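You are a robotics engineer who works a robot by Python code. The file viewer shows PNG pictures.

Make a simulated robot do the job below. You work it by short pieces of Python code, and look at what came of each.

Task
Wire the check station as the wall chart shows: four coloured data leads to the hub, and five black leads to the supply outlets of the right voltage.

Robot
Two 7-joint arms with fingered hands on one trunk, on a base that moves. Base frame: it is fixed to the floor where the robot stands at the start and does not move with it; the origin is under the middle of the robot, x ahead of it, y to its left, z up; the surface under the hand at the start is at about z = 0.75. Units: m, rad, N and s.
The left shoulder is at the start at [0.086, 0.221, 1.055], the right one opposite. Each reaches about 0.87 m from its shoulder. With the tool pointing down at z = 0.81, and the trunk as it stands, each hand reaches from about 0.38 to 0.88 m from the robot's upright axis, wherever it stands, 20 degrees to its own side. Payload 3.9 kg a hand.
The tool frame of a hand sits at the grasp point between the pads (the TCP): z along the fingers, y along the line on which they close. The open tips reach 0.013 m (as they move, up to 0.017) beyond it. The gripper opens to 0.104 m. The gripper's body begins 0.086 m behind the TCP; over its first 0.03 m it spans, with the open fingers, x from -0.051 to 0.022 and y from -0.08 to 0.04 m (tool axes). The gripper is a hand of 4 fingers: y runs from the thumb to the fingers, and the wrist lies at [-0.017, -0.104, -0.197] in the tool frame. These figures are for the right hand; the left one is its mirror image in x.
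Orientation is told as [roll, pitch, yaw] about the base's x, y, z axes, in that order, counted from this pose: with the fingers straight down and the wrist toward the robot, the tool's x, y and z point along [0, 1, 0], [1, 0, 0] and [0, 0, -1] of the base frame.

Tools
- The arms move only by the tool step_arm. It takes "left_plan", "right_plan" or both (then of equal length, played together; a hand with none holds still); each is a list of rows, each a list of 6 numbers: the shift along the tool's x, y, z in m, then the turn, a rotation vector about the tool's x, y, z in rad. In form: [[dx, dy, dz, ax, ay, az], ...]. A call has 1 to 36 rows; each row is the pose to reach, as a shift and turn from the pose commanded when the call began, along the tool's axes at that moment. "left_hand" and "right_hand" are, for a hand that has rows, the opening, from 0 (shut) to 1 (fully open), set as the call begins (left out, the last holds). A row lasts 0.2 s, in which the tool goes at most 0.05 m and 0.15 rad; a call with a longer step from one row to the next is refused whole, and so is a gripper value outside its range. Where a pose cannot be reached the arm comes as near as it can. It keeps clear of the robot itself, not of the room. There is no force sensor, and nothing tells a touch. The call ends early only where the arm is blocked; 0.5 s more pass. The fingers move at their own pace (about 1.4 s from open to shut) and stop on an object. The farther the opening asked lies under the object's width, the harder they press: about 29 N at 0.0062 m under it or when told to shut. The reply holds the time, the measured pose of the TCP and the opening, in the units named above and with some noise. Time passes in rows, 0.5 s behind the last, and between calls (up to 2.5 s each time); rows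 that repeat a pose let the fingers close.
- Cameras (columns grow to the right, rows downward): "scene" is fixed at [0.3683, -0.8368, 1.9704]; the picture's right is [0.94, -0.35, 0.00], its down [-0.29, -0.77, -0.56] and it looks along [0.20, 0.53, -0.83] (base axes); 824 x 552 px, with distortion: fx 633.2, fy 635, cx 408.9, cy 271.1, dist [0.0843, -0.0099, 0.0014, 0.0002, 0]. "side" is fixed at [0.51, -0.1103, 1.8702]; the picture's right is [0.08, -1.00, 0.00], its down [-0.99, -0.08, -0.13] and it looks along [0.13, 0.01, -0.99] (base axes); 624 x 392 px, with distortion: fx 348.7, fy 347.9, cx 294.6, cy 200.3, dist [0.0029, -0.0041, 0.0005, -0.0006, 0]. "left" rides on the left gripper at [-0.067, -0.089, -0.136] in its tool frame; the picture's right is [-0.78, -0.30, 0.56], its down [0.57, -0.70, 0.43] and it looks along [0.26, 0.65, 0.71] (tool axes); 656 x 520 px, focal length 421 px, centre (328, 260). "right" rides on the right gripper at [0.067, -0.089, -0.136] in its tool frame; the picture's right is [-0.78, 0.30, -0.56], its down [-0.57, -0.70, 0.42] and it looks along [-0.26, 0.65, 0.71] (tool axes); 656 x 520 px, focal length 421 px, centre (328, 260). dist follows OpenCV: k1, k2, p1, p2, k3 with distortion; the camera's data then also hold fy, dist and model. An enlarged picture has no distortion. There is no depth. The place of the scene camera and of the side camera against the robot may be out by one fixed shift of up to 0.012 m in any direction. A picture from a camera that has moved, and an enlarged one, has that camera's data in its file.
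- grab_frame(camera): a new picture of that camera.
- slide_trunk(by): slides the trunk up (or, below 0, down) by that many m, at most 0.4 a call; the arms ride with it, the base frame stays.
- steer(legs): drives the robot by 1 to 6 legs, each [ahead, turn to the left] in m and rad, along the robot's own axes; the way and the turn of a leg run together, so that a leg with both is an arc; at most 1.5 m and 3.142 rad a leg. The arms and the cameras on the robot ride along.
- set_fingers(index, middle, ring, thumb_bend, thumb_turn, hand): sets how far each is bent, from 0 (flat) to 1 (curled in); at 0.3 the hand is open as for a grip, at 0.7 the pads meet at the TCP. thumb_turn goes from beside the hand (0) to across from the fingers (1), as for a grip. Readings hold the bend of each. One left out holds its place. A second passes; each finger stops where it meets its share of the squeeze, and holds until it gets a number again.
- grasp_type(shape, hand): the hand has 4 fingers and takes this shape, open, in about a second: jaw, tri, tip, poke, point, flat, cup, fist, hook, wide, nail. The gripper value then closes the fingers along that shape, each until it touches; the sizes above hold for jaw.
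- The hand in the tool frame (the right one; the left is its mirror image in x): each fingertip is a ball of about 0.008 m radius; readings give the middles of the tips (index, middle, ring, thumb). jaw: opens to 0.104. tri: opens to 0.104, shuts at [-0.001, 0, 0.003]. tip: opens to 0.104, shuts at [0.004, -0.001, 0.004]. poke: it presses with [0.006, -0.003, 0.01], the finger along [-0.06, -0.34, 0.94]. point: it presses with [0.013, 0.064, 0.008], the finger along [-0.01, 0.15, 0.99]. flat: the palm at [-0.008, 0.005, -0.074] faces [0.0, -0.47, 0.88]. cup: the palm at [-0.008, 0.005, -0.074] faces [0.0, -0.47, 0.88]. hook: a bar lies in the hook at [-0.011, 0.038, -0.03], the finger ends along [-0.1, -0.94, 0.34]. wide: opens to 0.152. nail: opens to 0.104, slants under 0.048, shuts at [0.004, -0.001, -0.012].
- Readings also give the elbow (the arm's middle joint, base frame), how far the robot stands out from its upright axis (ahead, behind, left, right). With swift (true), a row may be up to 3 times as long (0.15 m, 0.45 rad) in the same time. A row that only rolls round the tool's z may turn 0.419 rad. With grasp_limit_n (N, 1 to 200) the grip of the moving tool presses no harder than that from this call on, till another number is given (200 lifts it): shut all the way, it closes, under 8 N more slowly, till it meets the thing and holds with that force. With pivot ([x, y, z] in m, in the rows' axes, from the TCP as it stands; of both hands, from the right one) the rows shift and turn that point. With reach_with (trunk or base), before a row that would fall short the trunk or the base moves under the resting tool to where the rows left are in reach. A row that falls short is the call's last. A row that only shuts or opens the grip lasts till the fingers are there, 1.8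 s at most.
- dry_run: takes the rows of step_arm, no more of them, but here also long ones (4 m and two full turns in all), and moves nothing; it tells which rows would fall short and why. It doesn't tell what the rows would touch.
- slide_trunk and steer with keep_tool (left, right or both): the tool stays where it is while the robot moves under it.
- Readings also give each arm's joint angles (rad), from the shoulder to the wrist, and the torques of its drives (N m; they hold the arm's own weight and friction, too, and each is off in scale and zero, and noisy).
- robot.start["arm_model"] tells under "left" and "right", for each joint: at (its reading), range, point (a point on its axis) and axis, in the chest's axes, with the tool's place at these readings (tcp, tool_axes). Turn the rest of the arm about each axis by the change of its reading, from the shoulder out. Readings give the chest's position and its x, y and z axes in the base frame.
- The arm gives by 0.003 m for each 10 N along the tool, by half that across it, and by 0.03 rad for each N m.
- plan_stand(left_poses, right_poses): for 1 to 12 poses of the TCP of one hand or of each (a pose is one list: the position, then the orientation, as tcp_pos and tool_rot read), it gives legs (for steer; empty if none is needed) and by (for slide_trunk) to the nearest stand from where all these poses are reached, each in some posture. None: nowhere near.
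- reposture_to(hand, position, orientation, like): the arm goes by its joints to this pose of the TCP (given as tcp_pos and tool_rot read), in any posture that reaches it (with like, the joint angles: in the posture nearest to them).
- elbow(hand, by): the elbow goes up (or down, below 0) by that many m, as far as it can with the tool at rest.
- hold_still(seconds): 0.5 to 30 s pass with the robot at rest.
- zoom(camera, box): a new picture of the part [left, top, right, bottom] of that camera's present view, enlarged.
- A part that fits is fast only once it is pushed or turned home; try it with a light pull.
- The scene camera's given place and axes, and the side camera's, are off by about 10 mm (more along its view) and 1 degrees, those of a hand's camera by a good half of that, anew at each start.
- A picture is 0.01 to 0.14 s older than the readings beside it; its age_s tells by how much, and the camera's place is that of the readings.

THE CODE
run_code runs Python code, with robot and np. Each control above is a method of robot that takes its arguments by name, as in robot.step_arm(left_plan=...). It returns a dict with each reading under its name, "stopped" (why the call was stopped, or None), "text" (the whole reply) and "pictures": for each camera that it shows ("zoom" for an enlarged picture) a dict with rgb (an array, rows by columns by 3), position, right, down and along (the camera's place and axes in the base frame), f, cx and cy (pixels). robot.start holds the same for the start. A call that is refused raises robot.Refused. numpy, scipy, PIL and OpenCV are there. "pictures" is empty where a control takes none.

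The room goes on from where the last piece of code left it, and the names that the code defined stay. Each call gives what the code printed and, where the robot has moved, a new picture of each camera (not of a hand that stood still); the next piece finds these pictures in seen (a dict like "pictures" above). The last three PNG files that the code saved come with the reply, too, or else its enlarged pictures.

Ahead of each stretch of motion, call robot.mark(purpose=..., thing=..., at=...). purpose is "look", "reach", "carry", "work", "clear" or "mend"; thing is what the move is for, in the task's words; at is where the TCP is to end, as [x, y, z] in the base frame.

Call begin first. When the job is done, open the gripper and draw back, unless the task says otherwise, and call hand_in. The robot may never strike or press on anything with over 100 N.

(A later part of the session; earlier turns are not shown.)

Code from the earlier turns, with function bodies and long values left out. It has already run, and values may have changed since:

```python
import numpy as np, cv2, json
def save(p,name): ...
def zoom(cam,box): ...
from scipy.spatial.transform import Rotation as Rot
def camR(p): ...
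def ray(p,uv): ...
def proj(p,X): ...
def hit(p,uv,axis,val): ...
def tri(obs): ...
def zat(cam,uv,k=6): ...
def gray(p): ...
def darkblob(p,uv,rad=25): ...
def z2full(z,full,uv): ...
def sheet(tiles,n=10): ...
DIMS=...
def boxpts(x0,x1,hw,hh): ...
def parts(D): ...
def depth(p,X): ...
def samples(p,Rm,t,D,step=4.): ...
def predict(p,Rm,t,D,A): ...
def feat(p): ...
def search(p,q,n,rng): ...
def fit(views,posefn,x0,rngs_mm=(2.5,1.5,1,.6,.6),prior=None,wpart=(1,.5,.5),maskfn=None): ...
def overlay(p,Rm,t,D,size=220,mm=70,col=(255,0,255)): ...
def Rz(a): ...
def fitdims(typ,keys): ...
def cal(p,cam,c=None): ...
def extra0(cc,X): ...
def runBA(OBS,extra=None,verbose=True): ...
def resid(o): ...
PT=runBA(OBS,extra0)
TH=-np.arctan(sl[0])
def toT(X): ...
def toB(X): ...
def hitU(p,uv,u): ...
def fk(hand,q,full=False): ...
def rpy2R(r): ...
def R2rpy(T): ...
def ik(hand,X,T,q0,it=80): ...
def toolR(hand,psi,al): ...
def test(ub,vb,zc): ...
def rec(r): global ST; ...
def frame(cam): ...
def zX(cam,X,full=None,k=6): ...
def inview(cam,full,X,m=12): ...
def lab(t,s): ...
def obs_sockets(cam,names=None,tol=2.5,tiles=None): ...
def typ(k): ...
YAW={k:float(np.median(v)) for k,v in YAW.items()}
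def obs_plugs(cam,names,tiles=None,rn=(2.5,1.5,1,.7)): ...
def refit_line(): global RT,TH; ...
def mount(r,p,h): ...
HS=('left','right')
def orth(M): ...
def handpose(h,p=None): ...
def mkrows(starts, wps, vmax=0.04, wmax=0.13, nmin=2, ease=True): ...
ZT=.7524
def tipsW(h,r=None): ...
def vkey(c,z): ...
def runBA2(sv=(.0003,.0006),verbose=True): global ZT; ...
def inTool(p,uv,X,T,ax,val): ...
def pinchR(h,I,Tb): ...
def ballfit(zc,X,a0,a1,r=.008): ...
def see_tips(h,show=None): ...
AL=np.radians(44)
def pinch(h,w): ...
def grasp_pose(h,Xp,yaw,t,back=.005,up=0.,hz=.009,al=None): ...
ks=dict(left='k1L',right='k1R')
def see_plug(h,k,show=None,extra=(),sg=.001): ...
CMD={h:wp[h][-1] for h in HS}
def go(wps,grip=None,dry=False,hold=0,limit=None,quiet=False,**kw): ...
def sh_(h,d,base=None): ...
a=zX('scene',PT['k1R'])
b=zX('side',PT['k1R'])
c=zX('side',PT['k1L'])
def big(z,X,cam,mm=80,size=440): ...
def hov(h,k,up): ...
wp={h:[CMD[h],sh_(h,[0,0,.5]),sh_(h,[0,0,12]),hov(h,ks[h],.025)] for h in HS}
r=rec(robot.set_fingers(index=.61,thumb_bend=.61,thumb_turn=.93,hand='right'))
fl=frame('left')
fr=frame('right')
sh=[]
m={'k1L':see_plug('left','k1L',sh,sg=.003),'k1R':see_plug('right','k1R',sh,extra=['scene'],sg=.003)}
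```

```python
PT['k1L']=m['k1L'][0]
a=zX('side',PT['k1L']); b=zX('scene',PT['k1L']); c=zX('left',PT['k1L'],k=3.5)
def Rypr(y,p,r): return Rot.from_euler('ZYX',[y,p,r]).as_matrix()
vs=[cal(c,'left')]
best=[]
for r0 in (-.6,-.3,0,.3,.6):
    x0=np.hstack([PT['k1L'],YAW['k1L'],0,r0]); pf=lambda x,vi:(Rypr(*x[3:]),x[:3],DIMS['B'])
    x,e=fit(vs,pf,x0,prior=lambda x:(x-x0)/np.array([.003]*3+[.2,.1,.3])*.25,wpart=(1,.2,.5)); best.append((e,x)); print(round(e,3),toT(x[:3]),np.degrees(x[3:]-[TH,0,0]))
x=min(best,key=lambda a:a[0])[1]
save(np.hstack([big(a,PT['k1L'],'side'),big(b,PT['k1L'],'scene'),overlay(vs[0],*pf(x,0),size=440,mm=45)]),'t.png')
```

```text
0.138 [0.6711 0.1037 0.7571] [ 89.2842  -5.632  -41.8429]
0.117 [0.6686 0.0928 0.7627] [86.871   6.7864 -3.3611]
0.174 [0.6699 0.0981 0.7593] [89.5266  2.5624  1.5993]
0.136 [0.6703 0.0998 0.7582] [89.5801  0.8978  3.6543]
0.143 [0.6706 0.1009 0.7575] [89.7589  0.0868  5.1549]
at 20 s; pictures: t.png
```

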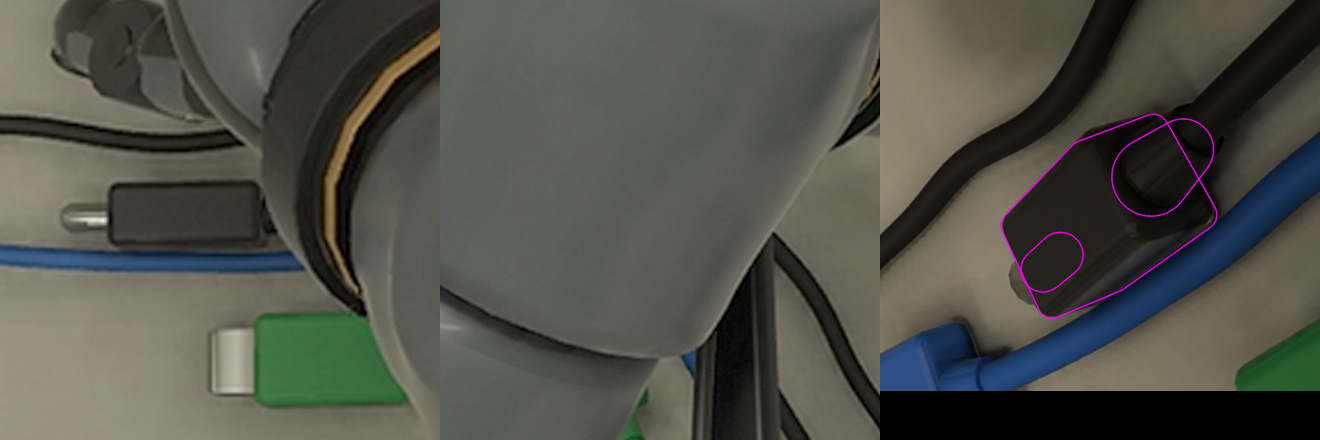

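```python
def plug_static(k,cs,show=None,rn=(3,2,1.2,.7)):
    D=DIMS[typ(k)]; zz=ZT+D['H']/2; vs=[cal(zX(c,PT[k]),c) for c in cs]
    pf=lambda x,vi:(Rz(x[2]),np.array([x[0],x[1],zz]),D)
    x,e=fit(vs,pf,[PT[k][0],PT[k][1],YAW[k]],rngs_mm=rn,wpart=(1,.15,.4))
    X=np.array([x[0],x[1],zz]); print(k,toT(X),'shift',np.round(toT(X-PT[k])*1000,1),'yaw',round(np.degrees(x[2]-TH),1),'e',round(e,2))
    if show is not None:
        for v in vs: show.append(cv2.copyMakeBorder(overlay(v,*pf(x,0),size=260,mm=55),0,0,34,34,0))
    return X,x[2]
sh=[]
PT['k1L']=toB([.671,.105,ZT+.0055]); PT['k1L'],YAW['k1L']=plug_static('k1L',['side'],sh)
YAW['k1R']=TH+np.radians(-79); PT['k1R'],YAW['k1R']=plug_static('k1R',['scene'],sh)
robot.mark(purpose='mend',thing='black lead for the scanner (9V)',at=PT['k1L'].tolist())
r=rec(robot.set_fingers(index=.635,thumb_bend=.635,thumb_turn=.938,hand='left')); print(r['left_bend'],r['left_fingertips'],r['left_width'])
tp={h:see_tips(h,sh) for h in HS}
for h in HS: print(h,toT(handpose(h)[0]-CMD[h][0])*1000,toT(ST[h+'_tcp_pos']-CMD[h][0])*1000)
save(sheet(sh,4),'t.png')
```

```text
k1L [0.6708 0.1051 0.7577] shift [-0.2  0.1  0. ] yaw 87.2 e 0.08
k1R [ 0.7206 -0.5318  0.7577] shift [-1. -2.  0.] yaw -78.1 e 0.06
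[0.63, 0.93, 0.95, 0.63, 0.96] [[-0.008, 0.0171, 0.0032], [0.0112, -0.0037, -0.0463], [0.0301, -0.0073, -0.0544], [-0.0084, -0.0191, 0.0028]] 0.021
left tips seen [-0.0087  0.0161  0.0042] [-0.0095 -0.0204  0.0038] read [-0.008   0.0171  0.0032] [-0.0084 -0.0191  0.0028]
right tips seen [0.0071 0.0195 0.0032] [ 0.0082 -0.0229  0.0042] read [0.0086 0.0194 0.0039] [ 0.0085 -0.0221  0.0039]
left [ 0.9888 -0.8293 -3.5494] [ 0.4855 -1.4741 -3.575 ]
right [ 2.0991  1.3547 -0.6445] [ 1.0765  1.0998 -0.575 ]
at 21 s; pictures: scene, left, side, t.png
```

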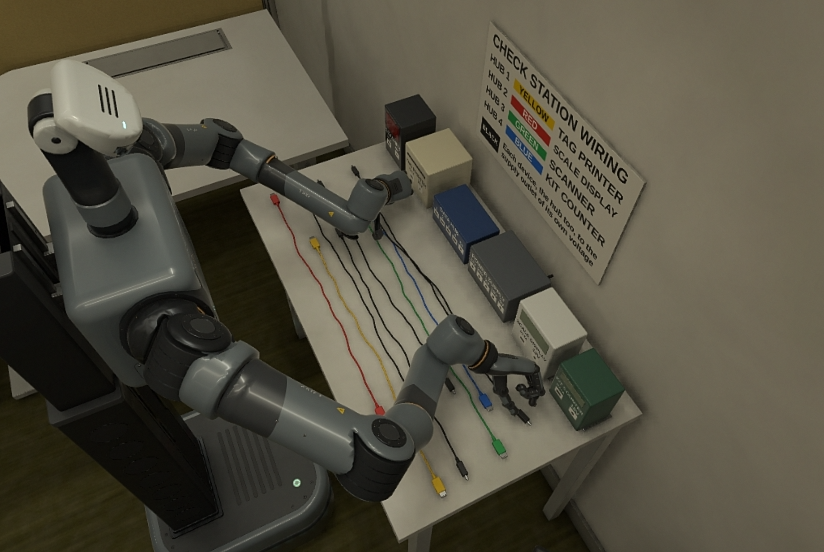

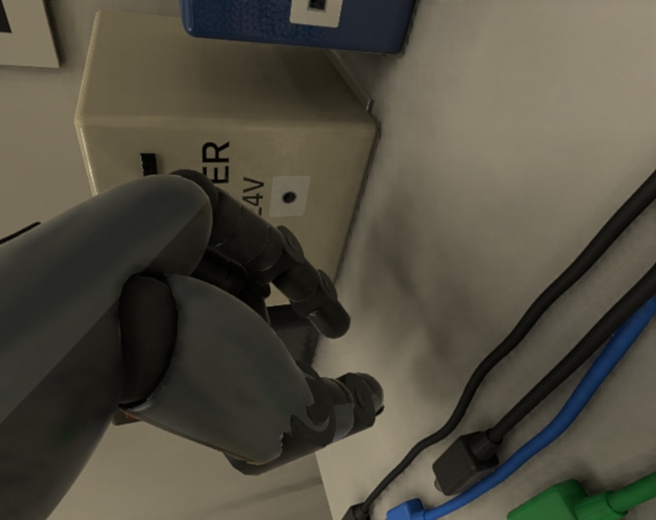

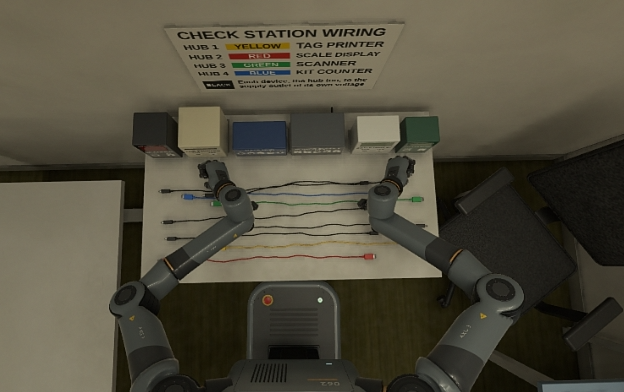

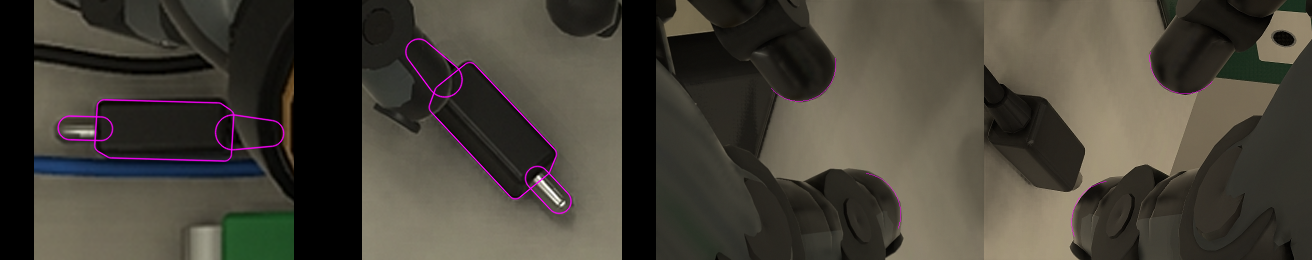

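```python
YAW['k1L']=TH+np.radians(89.5)
PIN={'left':np.array([-.0083,-.0018,.0043]),'right':np.array([.0066,-.0015,.0038])}
OFF={'left':np.array([1.5,-1.2,-.8]),'right':np.array([.8,.4,.5])}   # actual minus commanded, table axes, mm
def grasp_pose(h,k,back=.005,up=0.,hz=.009,al=None):
    T=toolR(h,YAW[k],AL if al is None else al); n=np.array([np.cos(YAW[k]),np.sin(YAW[k]),0]); c=PT[k]-n*back; c[2]=ZT+hz+up
    return c-T@PIN[h]-toB(OFF[h]/1000),T
wp={'left':[grasp_pose('left','k1L',.0035,.022,.012),grasp_pose('left','k1L',.0035,.011,.012)],'right':[grasp_pose('right','k1R',up=.02),grasp_pose('right','k1R',up=.013)]}
robot.mark(purpose='mend',thing='black lead for the scanner (9V)',at=wp['left'][-1][0].tolist())
r=go(wp,vmax=.025)
def rel(h,k,sh):
    Xp,yw=see_plug(h,k,sh,sg=.0007); X,T=handpose(h); tp=see_tips(h); o=cal(frame(h),h)['position']; d=(PT[k]-o)/np.linalg.norm(PT[k]-o)
    s=Xp-PT[k]; s=s-d*(s@d); Xp=PT[k]+s
    W=np.array(tp)@T.T+X; Rk=Rz(YAW[k]); L_=(W-Xp)@Rk*1000; L_[:,2]+=DIMS[typ(k)]['H']*500
    print(h,'tips in plug axes (fwd, left, height over table)',np.round(L_,1).tolist(),'mid',np.round(L_.mean(0),1),'seen shift',np.round(toT(s)*1000,1)); return L_
sh=[]
for h in HS: rel(h,ks[h],sh)
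save(sheet(sh,2),'t.png')
```

```text
left 4 rows; cam-cmd [-0.8 -0.2 -3.5] tcp-cmd [ 0.1 -1.2 -2.8] deg [-0.04 -0.07  0.39] w 0.0209 tips [-0.008, 0.0171, 0.0032] [-0.0084, -0.0191, 0.0028]
right 4 rows; cam-cmd [ 0.3  1.  -0.7] tcp-cmd [1.3 1.6 0.1] deg [-0.32 -0.28  0.28] w 0.0268 tips [0.0086, 0.0194, 0.0039] [0.0085, -0.0221, 0.0039]
k1L shift mm [ 0.7124  0.1235 -1.6318] yaw 85.6 was 89.5 e 0.11
left tips seen [-0.0087  0.0161  0.0042] [-0.0094 -0.0199  0.0036] read [-0.008   0.0171  0.0032] [-0.0084 -0.0191  0.0028]
left tips in plug axes (fwd, left, height over table) [[-2.0, -15.4, 21.3], [-3.2, 20.6, 21.2]] mid [-2.6  2.6 21.3] seen shift [ 0.2 -0.7 -1.2]
k1R shift mm [-6.0657  4.2248  2.2606] yaw -78.4 was -78.1 e 0.05
right tips seen [0.0071 0.0195 0.0032] [ 0.0082 -0.0229  0.0042] read [0.0086 0.0194 0.0039] [ 0.0085 -0.0221  0.0039]
right tips in plug axes (fwd, left, height over table) [[-6.9, 21.9, 21.7], [-6.8, -20.4, 20.0]] mid [-6.9  0.8 20.8] seen shift [-1.1 -0.7 -0.8]
at 22 s; pictures: scene, right, left, side, t.png
```

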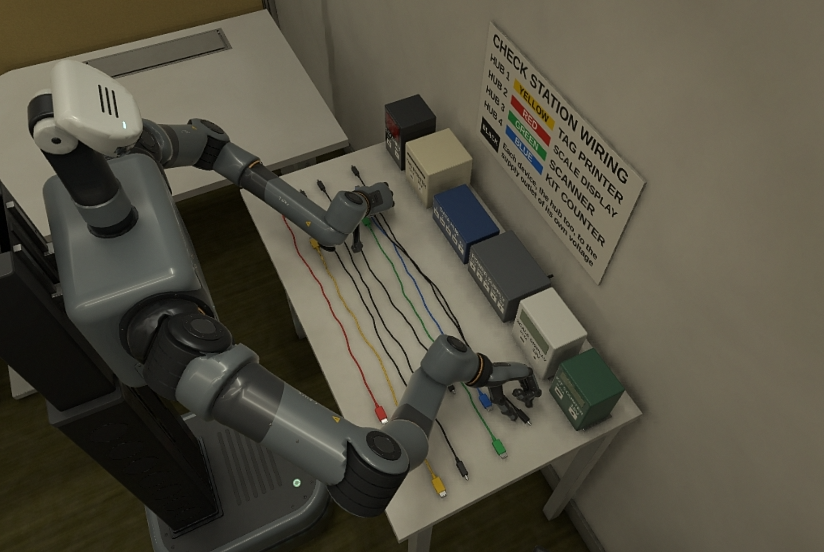

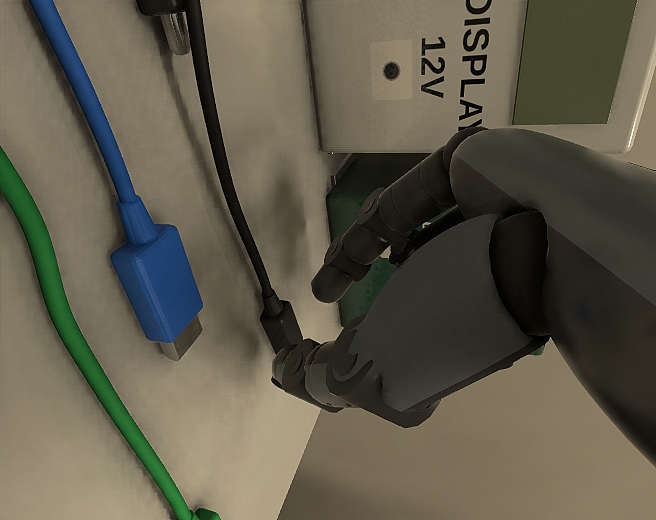

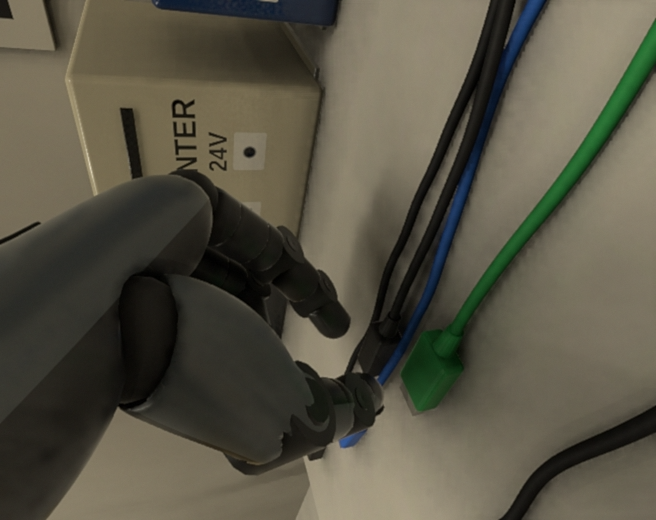

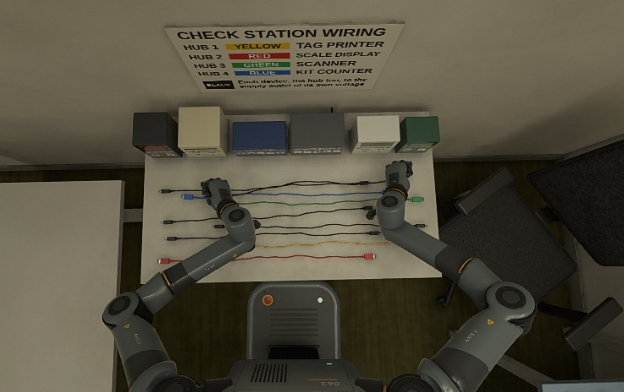

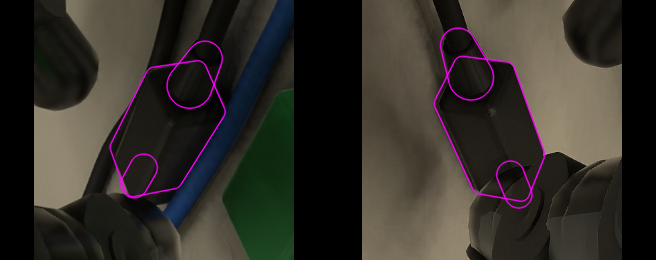

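```python
r=go({'left':[sh_('left',[2.2,-.7,-3]),sh_('left',[2.2,-.7,-8.8])],'right':[sh_('right',[-.2,-1.4,-5]),sh_('right',[-.2,-1.4,-12.2])]},vmax=.008,limit=18)
zl=zat('left',(345,355),4); zr=zat('right',(310,335),4); save(np.hstack([zl['rgb'],zr['rgb']]),'t.png')
print(r['text'])
```

```text
left 2 rows; cam-cmd [ 0.9 -0.6 -2.9] tcp-cmd [ 0.6 -0.4 -4.5] deg [-0.02 -0.03  0.23] w 0.0208 tips [-0.008, 0.0171, 0.0032] [-0.0084, -0.0191, 0.0028]
right 2 rows; cam-cmd [ 0.8  0.3 -0.3] tcp-cmd [-0.2  0.8 -0.2] deg [-0.23 -0.38  0.25] w 0.0268 tips [0.0086, 0.0194, 0.0039] [0.0085, -0.0221, 0.0039]
clock: 23.3
left_tcp_pos: [0.661, 0.1678, 0.7716]
left_tool_rot: [0.769, 0.0, 0.091]
left_width: 0.0208
left_shape: fingers
left_bend: [0.63, 0.93, 0.95, 0.63, 0.96]
left_fingertips: [[-0.008, 0.0171, 0.0032], [0.0112, -0.0037, -0.0463], [0.0301, -0.0073, -0.0544], [-0.0084, -0.0191, 0.0028]]
left_joint angles: [0.49, 0.785, -1.103, 1.733, -0.122, -1.56, 0.897]
left_joint torques: [13.37, 4.25, 6.28, 3.63, -1.06, -0.1, 0.05]
left_elbow: [0.3211, 0.2678, 0.9918]
right_tcp_pos: [0.7671, -0.4593, 0.7687]
right_tool_rot: [-0.774, -0.004, 0.307]
right_width: 0.0268
right_shape: fingers
right_bend: [0.61, 0.93, 0.95, 0.62, 0.95]
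right_fingertips: [[0.0086, 0.0194, 0.0039], [-0.011, -0.003, -0.0461], [-0.0292, -0.0071, -0.0539], [0.0085, -0.0221, 0.0039]]
right_joint angles: [0.892, 1.134, -1.625, 1.662, 0.038, -1.044, 1.115]
right_joint torques: [11.68, 5.94, 6.88, 0.57, -0.85, -0.46, 0.03]
right_elbow: [0.4208, -0.5697, 1.1116]
left joints allow a turn about the tool's z of: [3.142, -2.094]
right joints allow a turn about the tool's z of: [2.269, -2.618]
trunk travel left (down, up): [-0.63, 0.31]
robot x, y, heading: [0.1318, -0.1472, 0.07]
stands out: [0.653, 0.237, 0.471, 0.523]
chest position: [0.1319, -0.1438, 1.1776]
chest axes: [[0.9973, 0.0729, 0.0001], [-0.0729, 0.9973, -0.0001], [-0.0001, 0.0001, 1.0]]
at 23 s; pictures: scene, right, left, side, t.png
```

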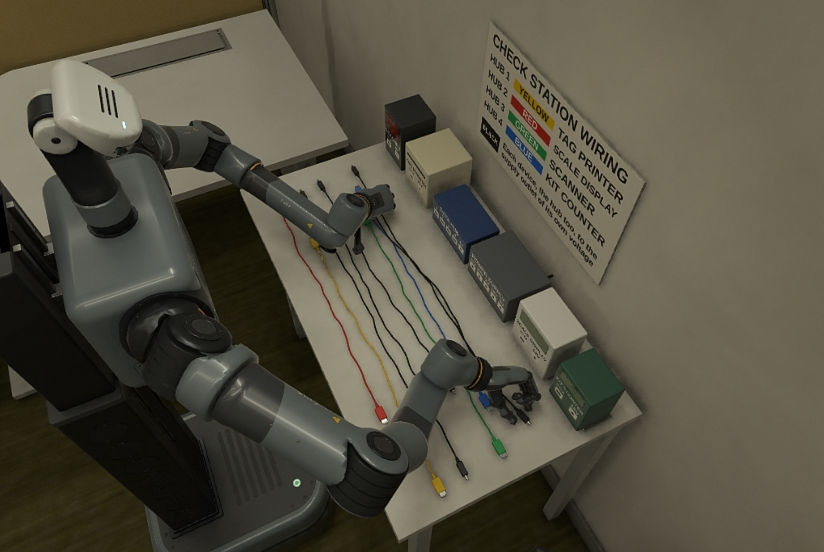

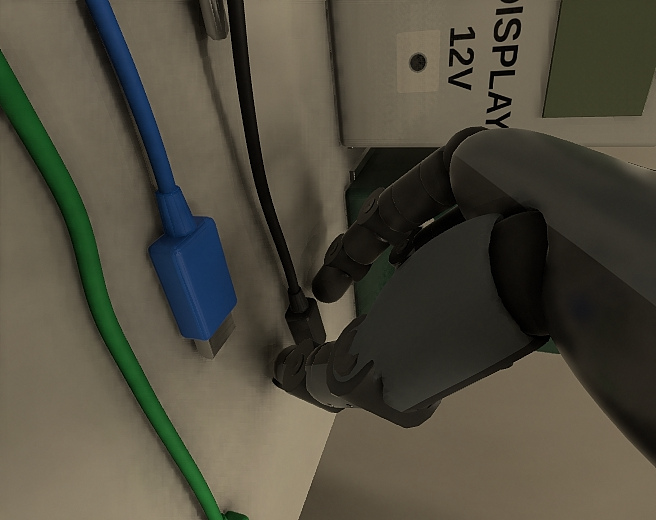

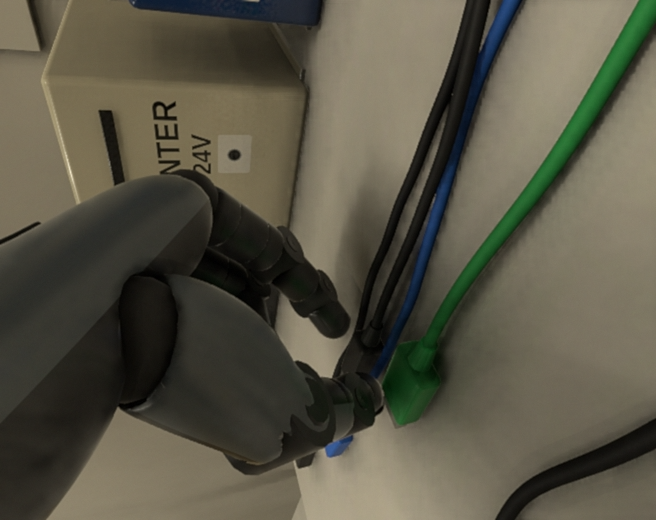

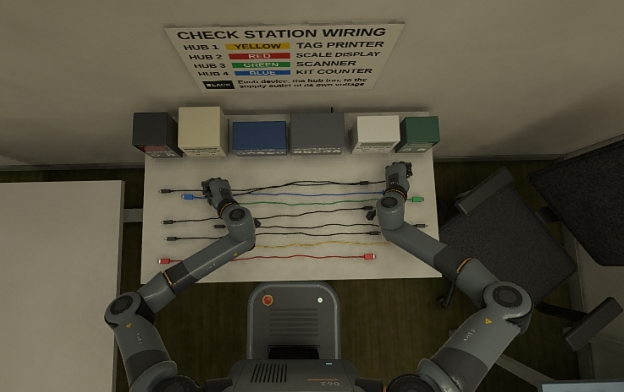

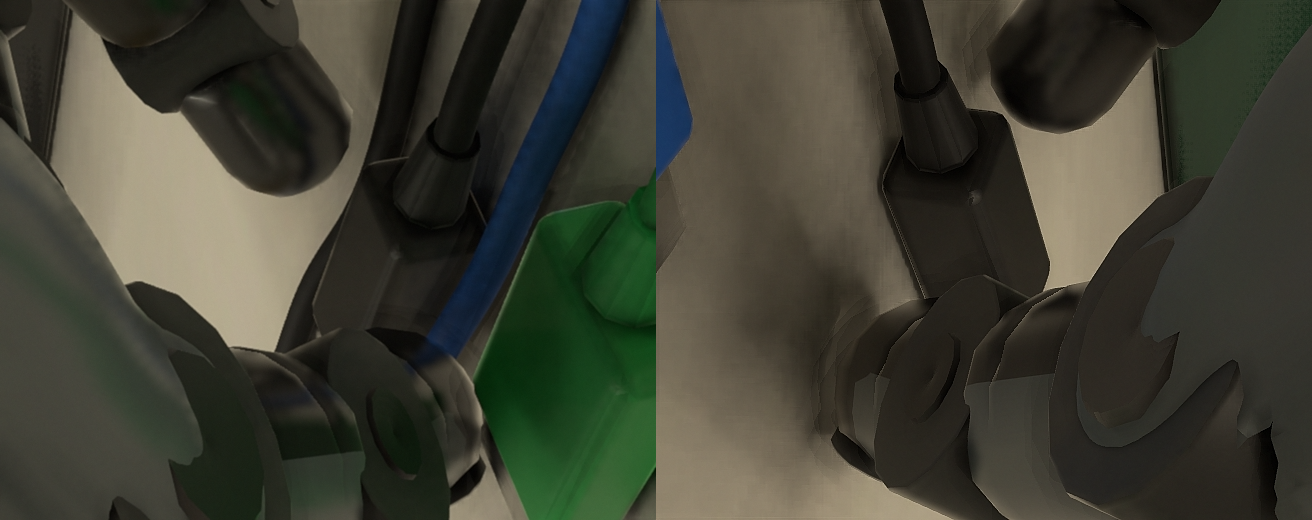

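```python
r=rec(robot.set_fingers(index=.70,thumb_bend=.70,thumb_turn=.942,hand='right')); print(r['right_bend'],r['right_fingertips'],r['right_width'])
zr=zat('right',(310,335),4); a=zX('scene',PT['k1R'])
save(np.hstack([(255*(zr['rgb']/255.)**.7).astype(np.uint8),big(a,PT['k1R'],'scene',size=520)]),'t.png')
```

```text
[0.67, 0.93, 0.95, 0.7, 0.95] [[0.0077, 0.0101, 0.0041], [-0.011, -0.003, -0.0461], [-0.0292, -0.0071, -0.0539], [0.0091, -0.0149, 0.0051]] 0.0097
at 25 s; pictures: scene, right, side, t.png
```

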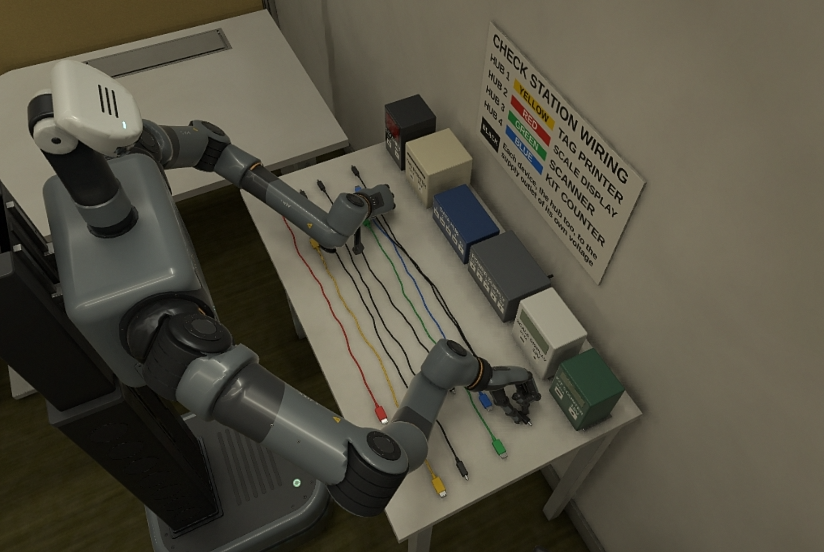

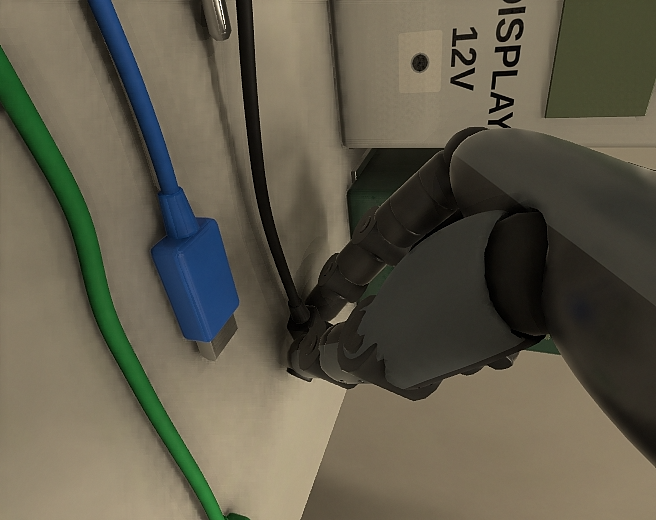

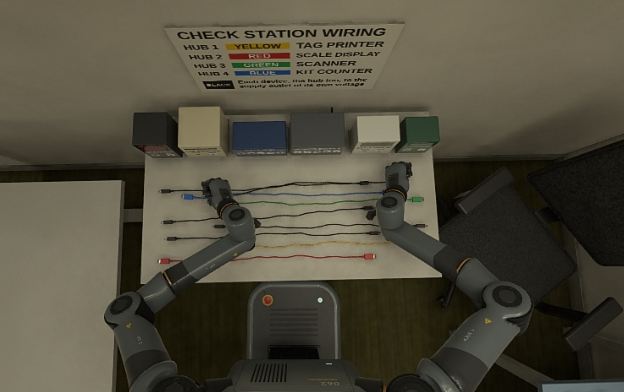

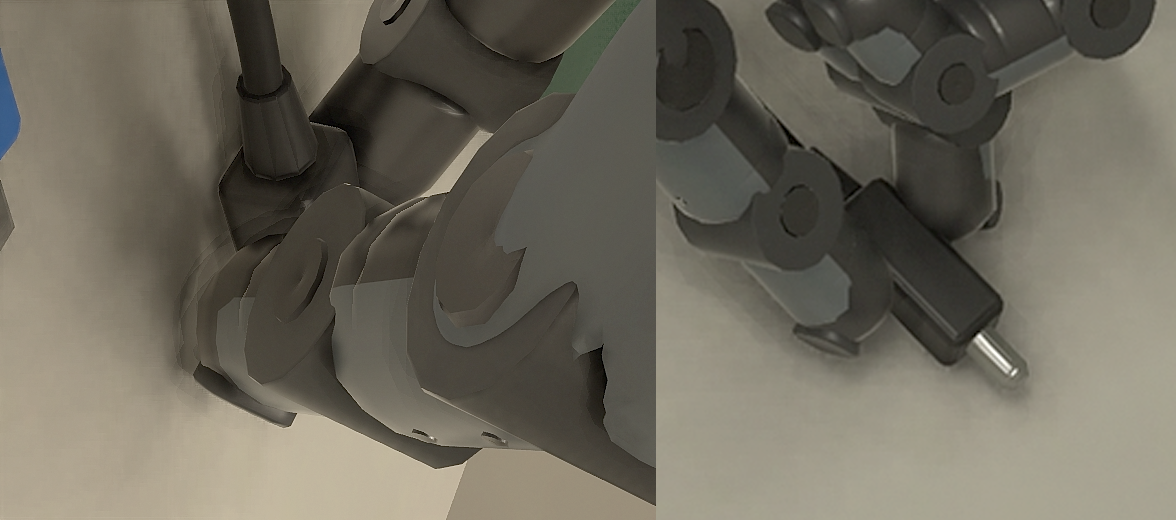

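```python
r=rec(robot.set_fingers(index=.70,thumb_bend=.70,thumb_turn=.948,hand='left')); print(r['left_bend'],r['left_fingertips'],r['left_width'])
def gam(z): return (255*((z['rgb'] if isinstance(z,dict) else z)/255.)**.7).astype(np.uint8)
zl=zat('left',(350,350),4); a=zX('side',PT['k1L'])
save(np.hstack([gam(zl),big(a,PT['k1L'],'side',size=520)]),'t.png')
```

```text
[0.68, 0.93, 0.95, 0.73, 0.99] [[-0.008, 0.0093, 0.0053], [0.0112, -0.0037, -0.0463], [0.0301, -0.0073, -0.0544], [-0.0062, -0.0064, 0.0015]] 0.0004
at 27 s; pictures: scene, left, side, t.png
```

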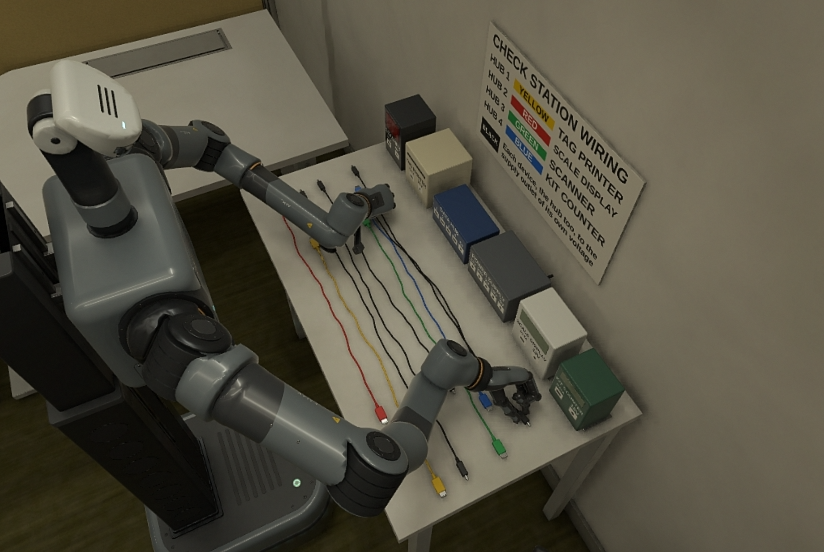

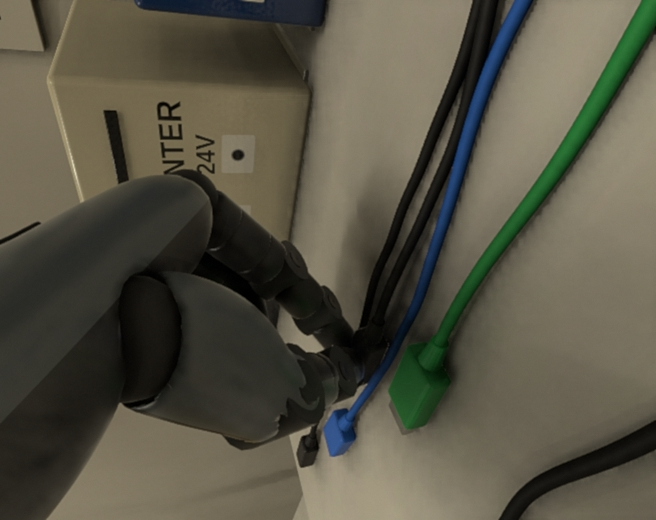

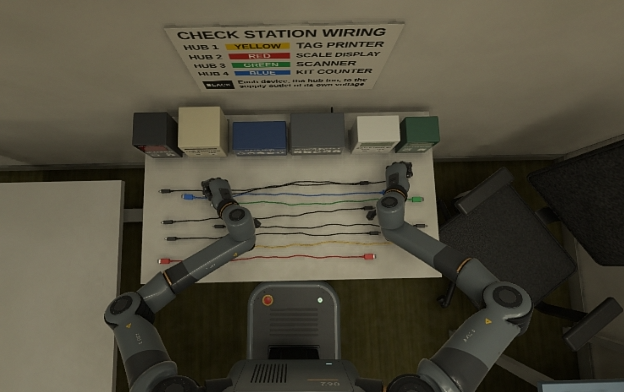

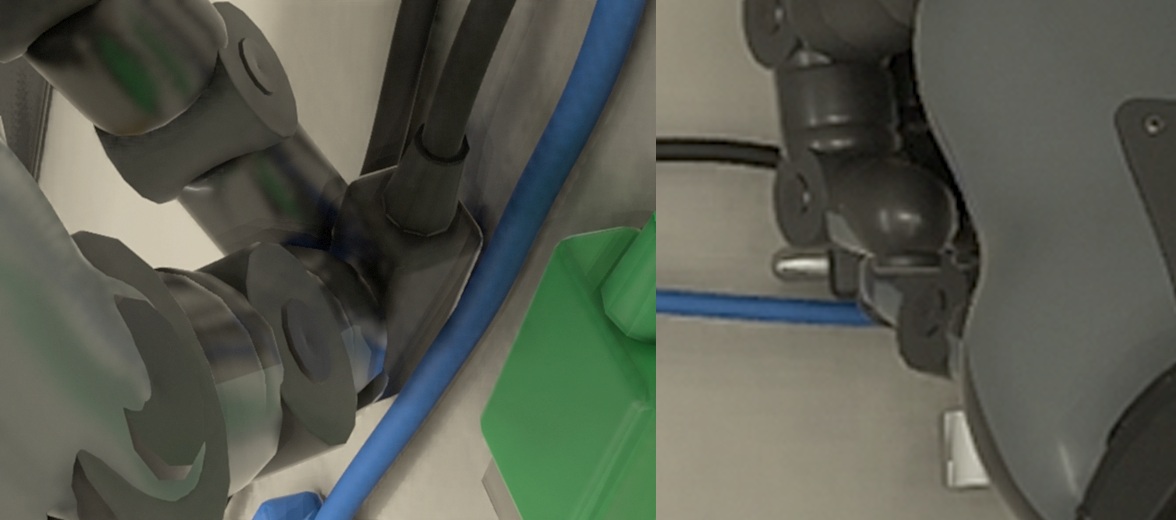

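```python
X,T=handpose('left'); print(toT(X-CMD['left'][0])*1000,toT(ST['left_tcp_pos']-CMD['left'][0])*1000,np.degrees(toT(Rot.from_matrix(T@CMD['left'][1].T).as_rotvec())))
print((toT(tipsW('left')[[0,3]])-toT(PT['k1L']))*1000+[0,0,5.5]); print(ST['left_joint torques'])
sh=[]; see_plug('left','k1L',sh,sg=.002); see_plug('left','gL',sh,sg=.002)
print(obs_sockets('left',['prP'],tiles=(tl:=[]),tol=6)[0][3])
save(np.hstack(sh+[cv2.resize(tl[0],(260,260))]),'t.png')
```

```text
[ 1.1873 -0.9125 -1.273 ] [ 0.6959 -0.3063 -2.3938] [-0.0255 -0.138   0.2698]
[[12.9969 -3.0592 13.2394]
 [-2.7179 -4.3392 17.186 ]]
[13.25, 4.21, 5.27, 3.39, -0.52, -0.02, 0.12]
k1L shift mm [ -6.2356 -14.6036   6.5382] yaw 88.1 was 89.5 e 0.15
gL shift mm [-2.2717 -3.4056  0.2726] yaw 93.6 was 90.0 e 0.06
[342.8109 248.4672]
at 27 s; pictures: t.png
```

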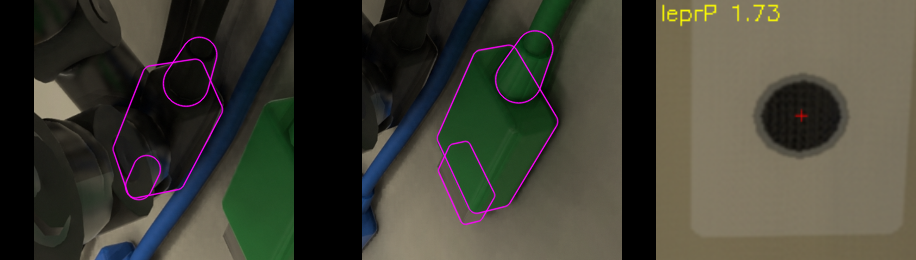

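```python
robot.mark(purpose='mend',thing='black lead for the scanner (9V)',at=(CMD['left'][0]-[0,0,.0023]).tolist())
r=rec(robot.set_fingers(index=.60,thumb_bend=.632,thumb_turn=.932,hand='left')); print(r['left_bend'],r['left_fingertips'],r['left_width'])
r=go({'left':[sh_('left',[0,0,-2.3])]},nmin=1)
print((toT(tipsW('left')[[0,3]])-toT(PT['k1L']))*1000+[0,0,5.5])
sh=[]; tp=see_tips('left'); X,T=handpose('left'); print((toT(np.array(tp)@T.T+X)-toT(PT['k1L']))*1000+[0,0,5.5])
zl=zat('left',(350,350),4); a=zX('side',PT['k1L'])
save(np.hstack([gam(zl),big(a,PT['k1L'],'side',size=520)]),'t.png')
```

```text
[0.6, 0.93, 0.95, 0.6, 0.96] [[-0.0093, 0.0196, 0.0054], [0.0112, -0.0037, -0.0463], [0.0301, -0.0073, -0.0544], [-0.0078, -0.0238, 0.0039]] 0.0284
left 1 rows; cam-cmd [ 0.1 -2.1 -1. ] tcp-cmd [ 0.8 -1.2 -2.1] deg [-0.08 -0.05  0.29] w 0.0253 tips [-0.0085, 0.0214, 0.0037] [-0.0086, -0.0185, 0.0029]
[[ 24.0264  -5.8135  11.9701]
 [-15.876   -6.2947  12.4425]]
left tips seen [-0.009   0.0206  0.0044] [-0.0097 -0.0201  0.0041] read [-0.0085  0.0214  0.0037] [-0.0086 -0.0185  0.0029]
[[ 23.2664  -5.6175  11.1162]
 [-17.5171  -6.2341  10.8462]]
at 29 s; pictures: scene, left, side, t.png
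```

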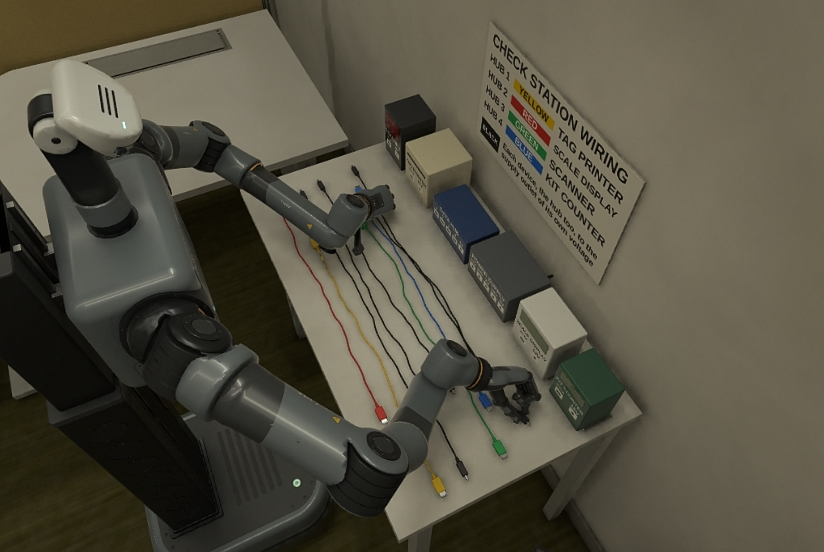

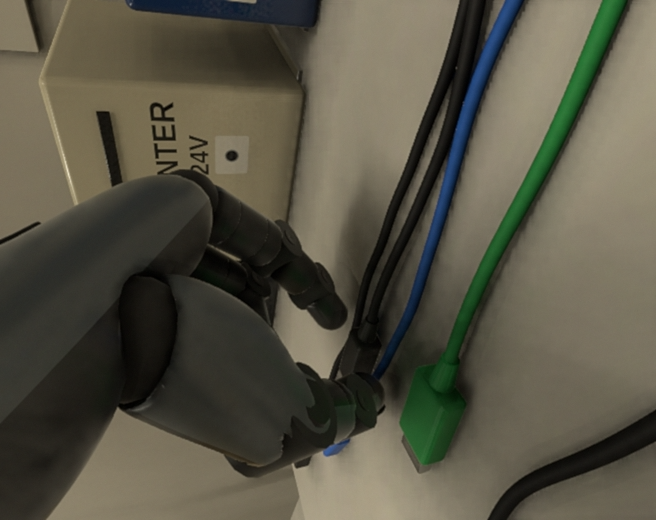

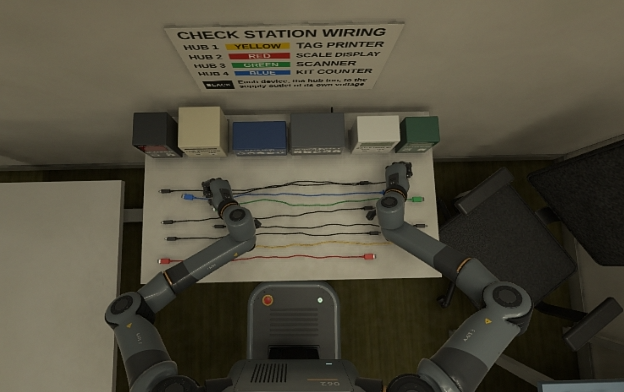

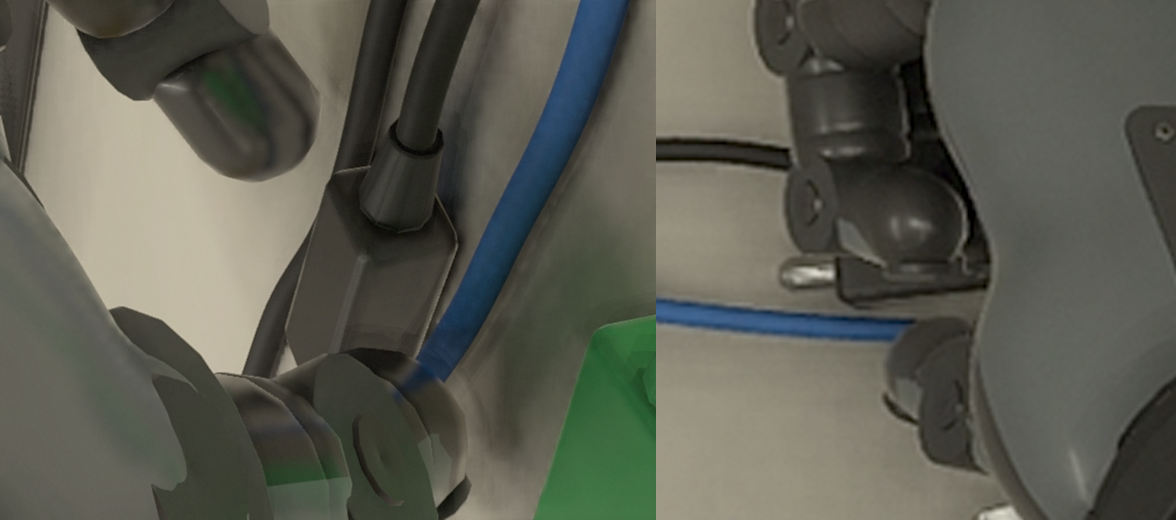

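```python
PT['k1L']=toB([.6692,.1043,ZT+.0055]); YAW['k1L']=TH+np.radians(91.5)
sh=[]; rel('left','k1L',sh)
r=go({'left':[sh_('left',[-.6,1.,-2.4])]},nmin=1)
rel('left','k1L',sh); save(sheet(sh,2),'t.png')
```

```text
k1L shift mm [ 0.246  -4.6883  0.6416] yaw 94.7 was 91.5 e 0.06
left tips seen [-0.0089  0.0206  0.0044] [-0.0097 -0.0202  0.0041] read [-0.0085  0.0214  0.0037] [-0.0086 -0.0185  0.0029]
left tips in plug axes (fwd, left, height over table) [[-4.0, -22.8, 11.9], [-3.5, 18.0, 11.6]] mid [-3.8 -2.4 11.8] seen shift [ 2.  -1.5 -0.8]
left 1 rows; cam-cmd [-0.8 -0.  -1.8] tcp-cmd [-0.3 -0.9 -4. ] deg [-0.02 -0.08  0.28] w 0.0251 tips [-0.0085, 0.0214, 0.0037] [-0.0083, -0.0184, 0.0027]
k1L shift mm [-0.0051 -2.2913 -0.8444] yaw 93.6 was 91.5 e 0.07
left tips seen [-0.0092  0.0206  0.0046] [-0.0076 -0.0182  0.0023] read [-0.0085  0.0214  0.0037] [-0.0083 -0.0184  0.0027]
left tips in plug axes (fwd, left, height over table) [[-1.4, -22.5, 9.1], [-0.7, 16.3, 11.8]] mid [-1.  -3.1 10.5] seen shift [ 0.7 -1.  -1.4]
at 29 s; pictures: scene, side, t.png
```

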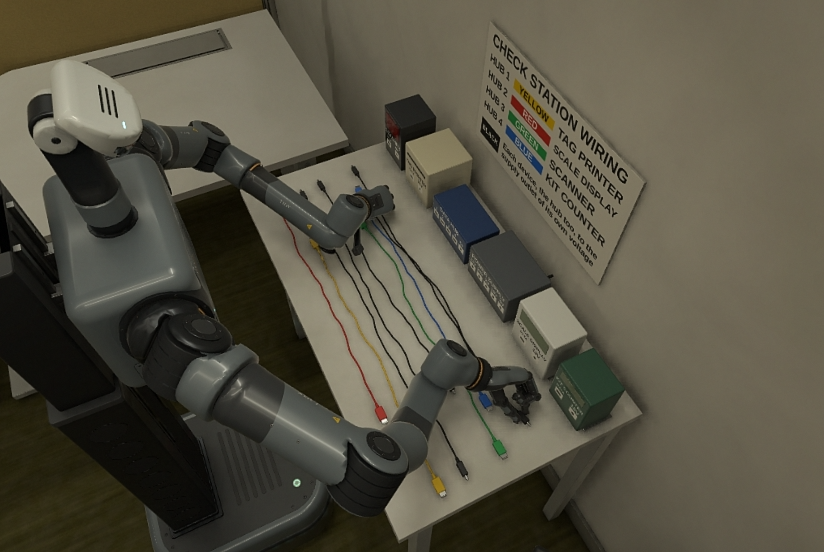

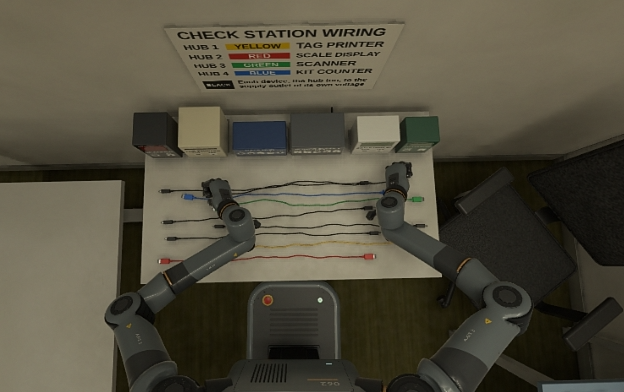

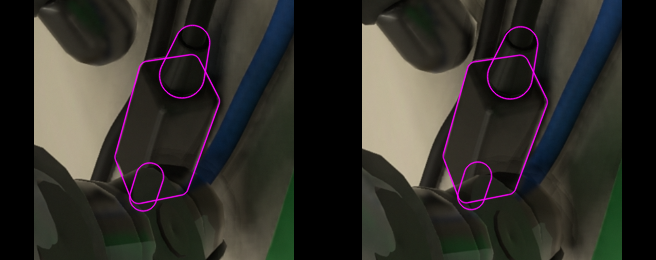

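```python
r=go({'left':[sh_('left',[-.8,-3,0])]},nmin=1)
r=rec(robot.set_fingers(index=.70,thumb_bend=.69,thumb_turn=.935,hand='left')); print(r['left_bend'],r['left_fingertips'],r['left_width'])
zl=zat('left',(350,350),4); a=zX('side',PT['k1L'])
save(np.hstack([gam(zl),big(a,PT['k1L'],'side',size=520)]),'t.png')
```

```text
left 1 rows; cam-cmd [ 0.3 -0.  -2.2] tcp-cmd [ 0.1 -0.4 -2. ] deg [0.06 0.03 0.34] w 0.0239 tips [-0.0091, 0.0203, 0.0031] [-0.0084, -0.0187, 0.0038]
[0.62, 0.93, 0.95, 0.7, 0.96] [[-0.0079, 0.0139, 0.0062], [0.0112, -0.0037, -0.0463], [0.0301, -0.0073, -0.0544], [-0.0075, -0.0099, 0.0048]] 0.009
at 31 s; pictures: scene, left, side, t.png
```

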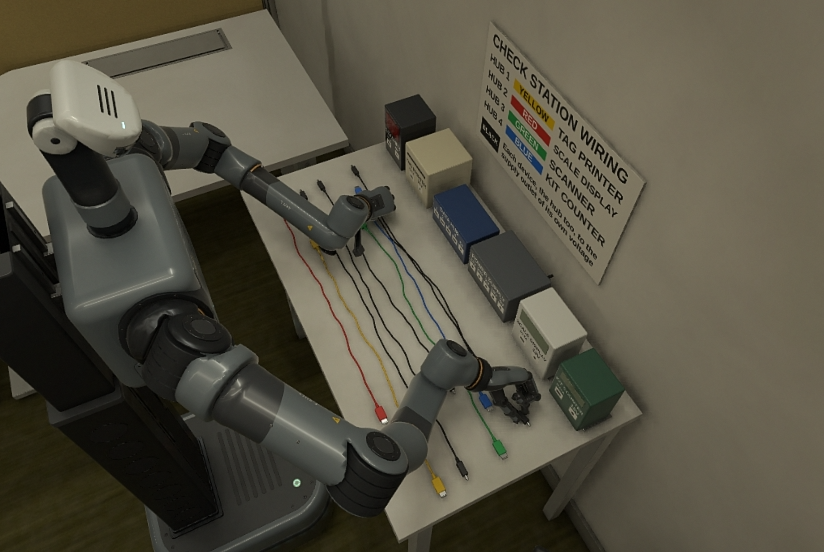

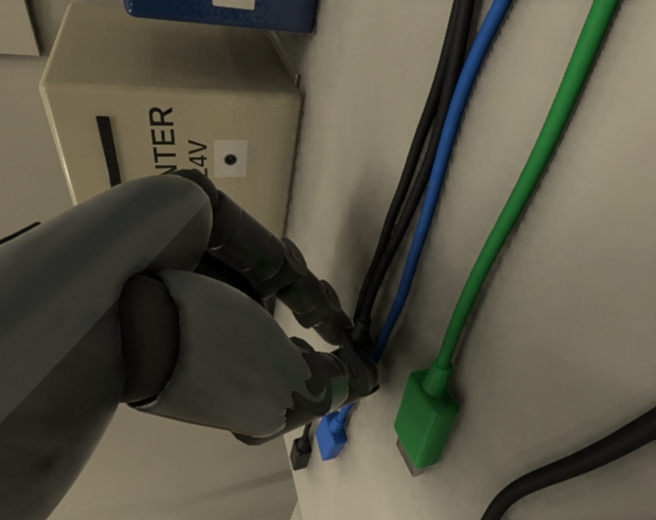

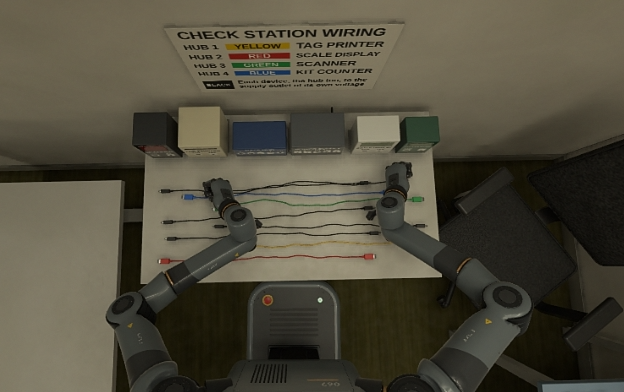

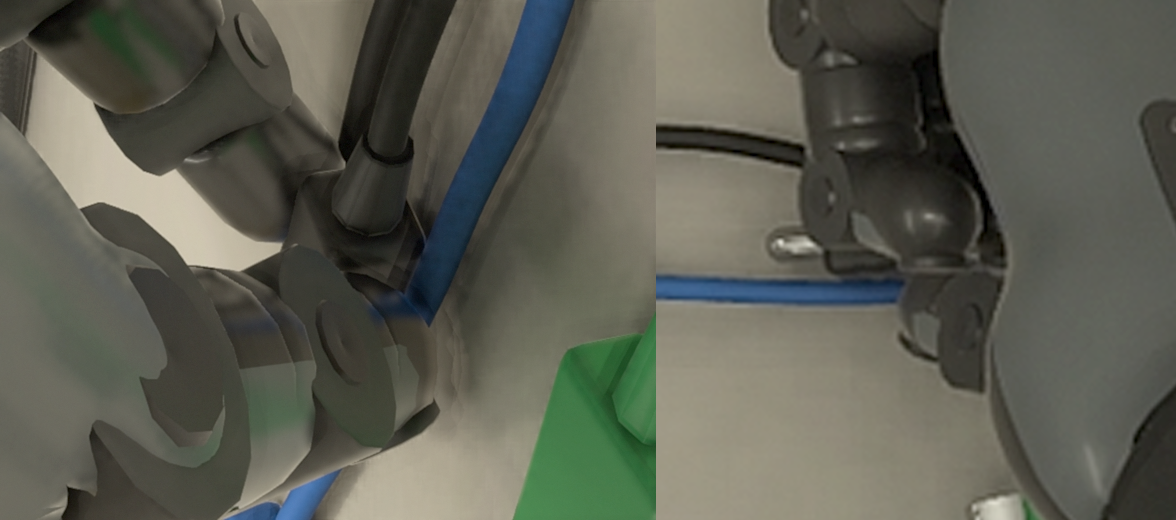

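```python
robot.mark(purpose='carry',thing='black lead for the scanner (9V)',at=(CMD['left'][0]+[0,0,.035]).tolist())
r=go({'left':[sh_('left',[0,-1,12]),sh_('left',[8,-2,35])],'right':[sh_('right',[0,4,12]),sh_('right',[0,25,35])]},vmax=.014)
zl=zat('left',(350,350),3); zr=zat('right',(310,335),3)
save(np.hstack([gam(zl),gam(zr)]),'t.png')
```

```text
left 4 rows; cam-cmd [-0.6  0.2 -4.3] tcp-cmd [-1.1  0.9 -4.7] deg [-0.01  0.07  0.44] w 0.0094 tips [-0.008, 0.0143, 0.0059] [-0.0114, -0.0101, 0.0042]
right 4 rows; cam-cmd [ 0.3 -0.5 -2.8] tcp-cmd [-0.2  0.6 -1.3] deg [-0.19 -0.32  0.28] w 0.0098 tips [0.0077, 0.0101, 0.0041] [0.0079, -0.0148, 0.0056]
at 33 s; pictures: scene, right, left, side, t.png
```

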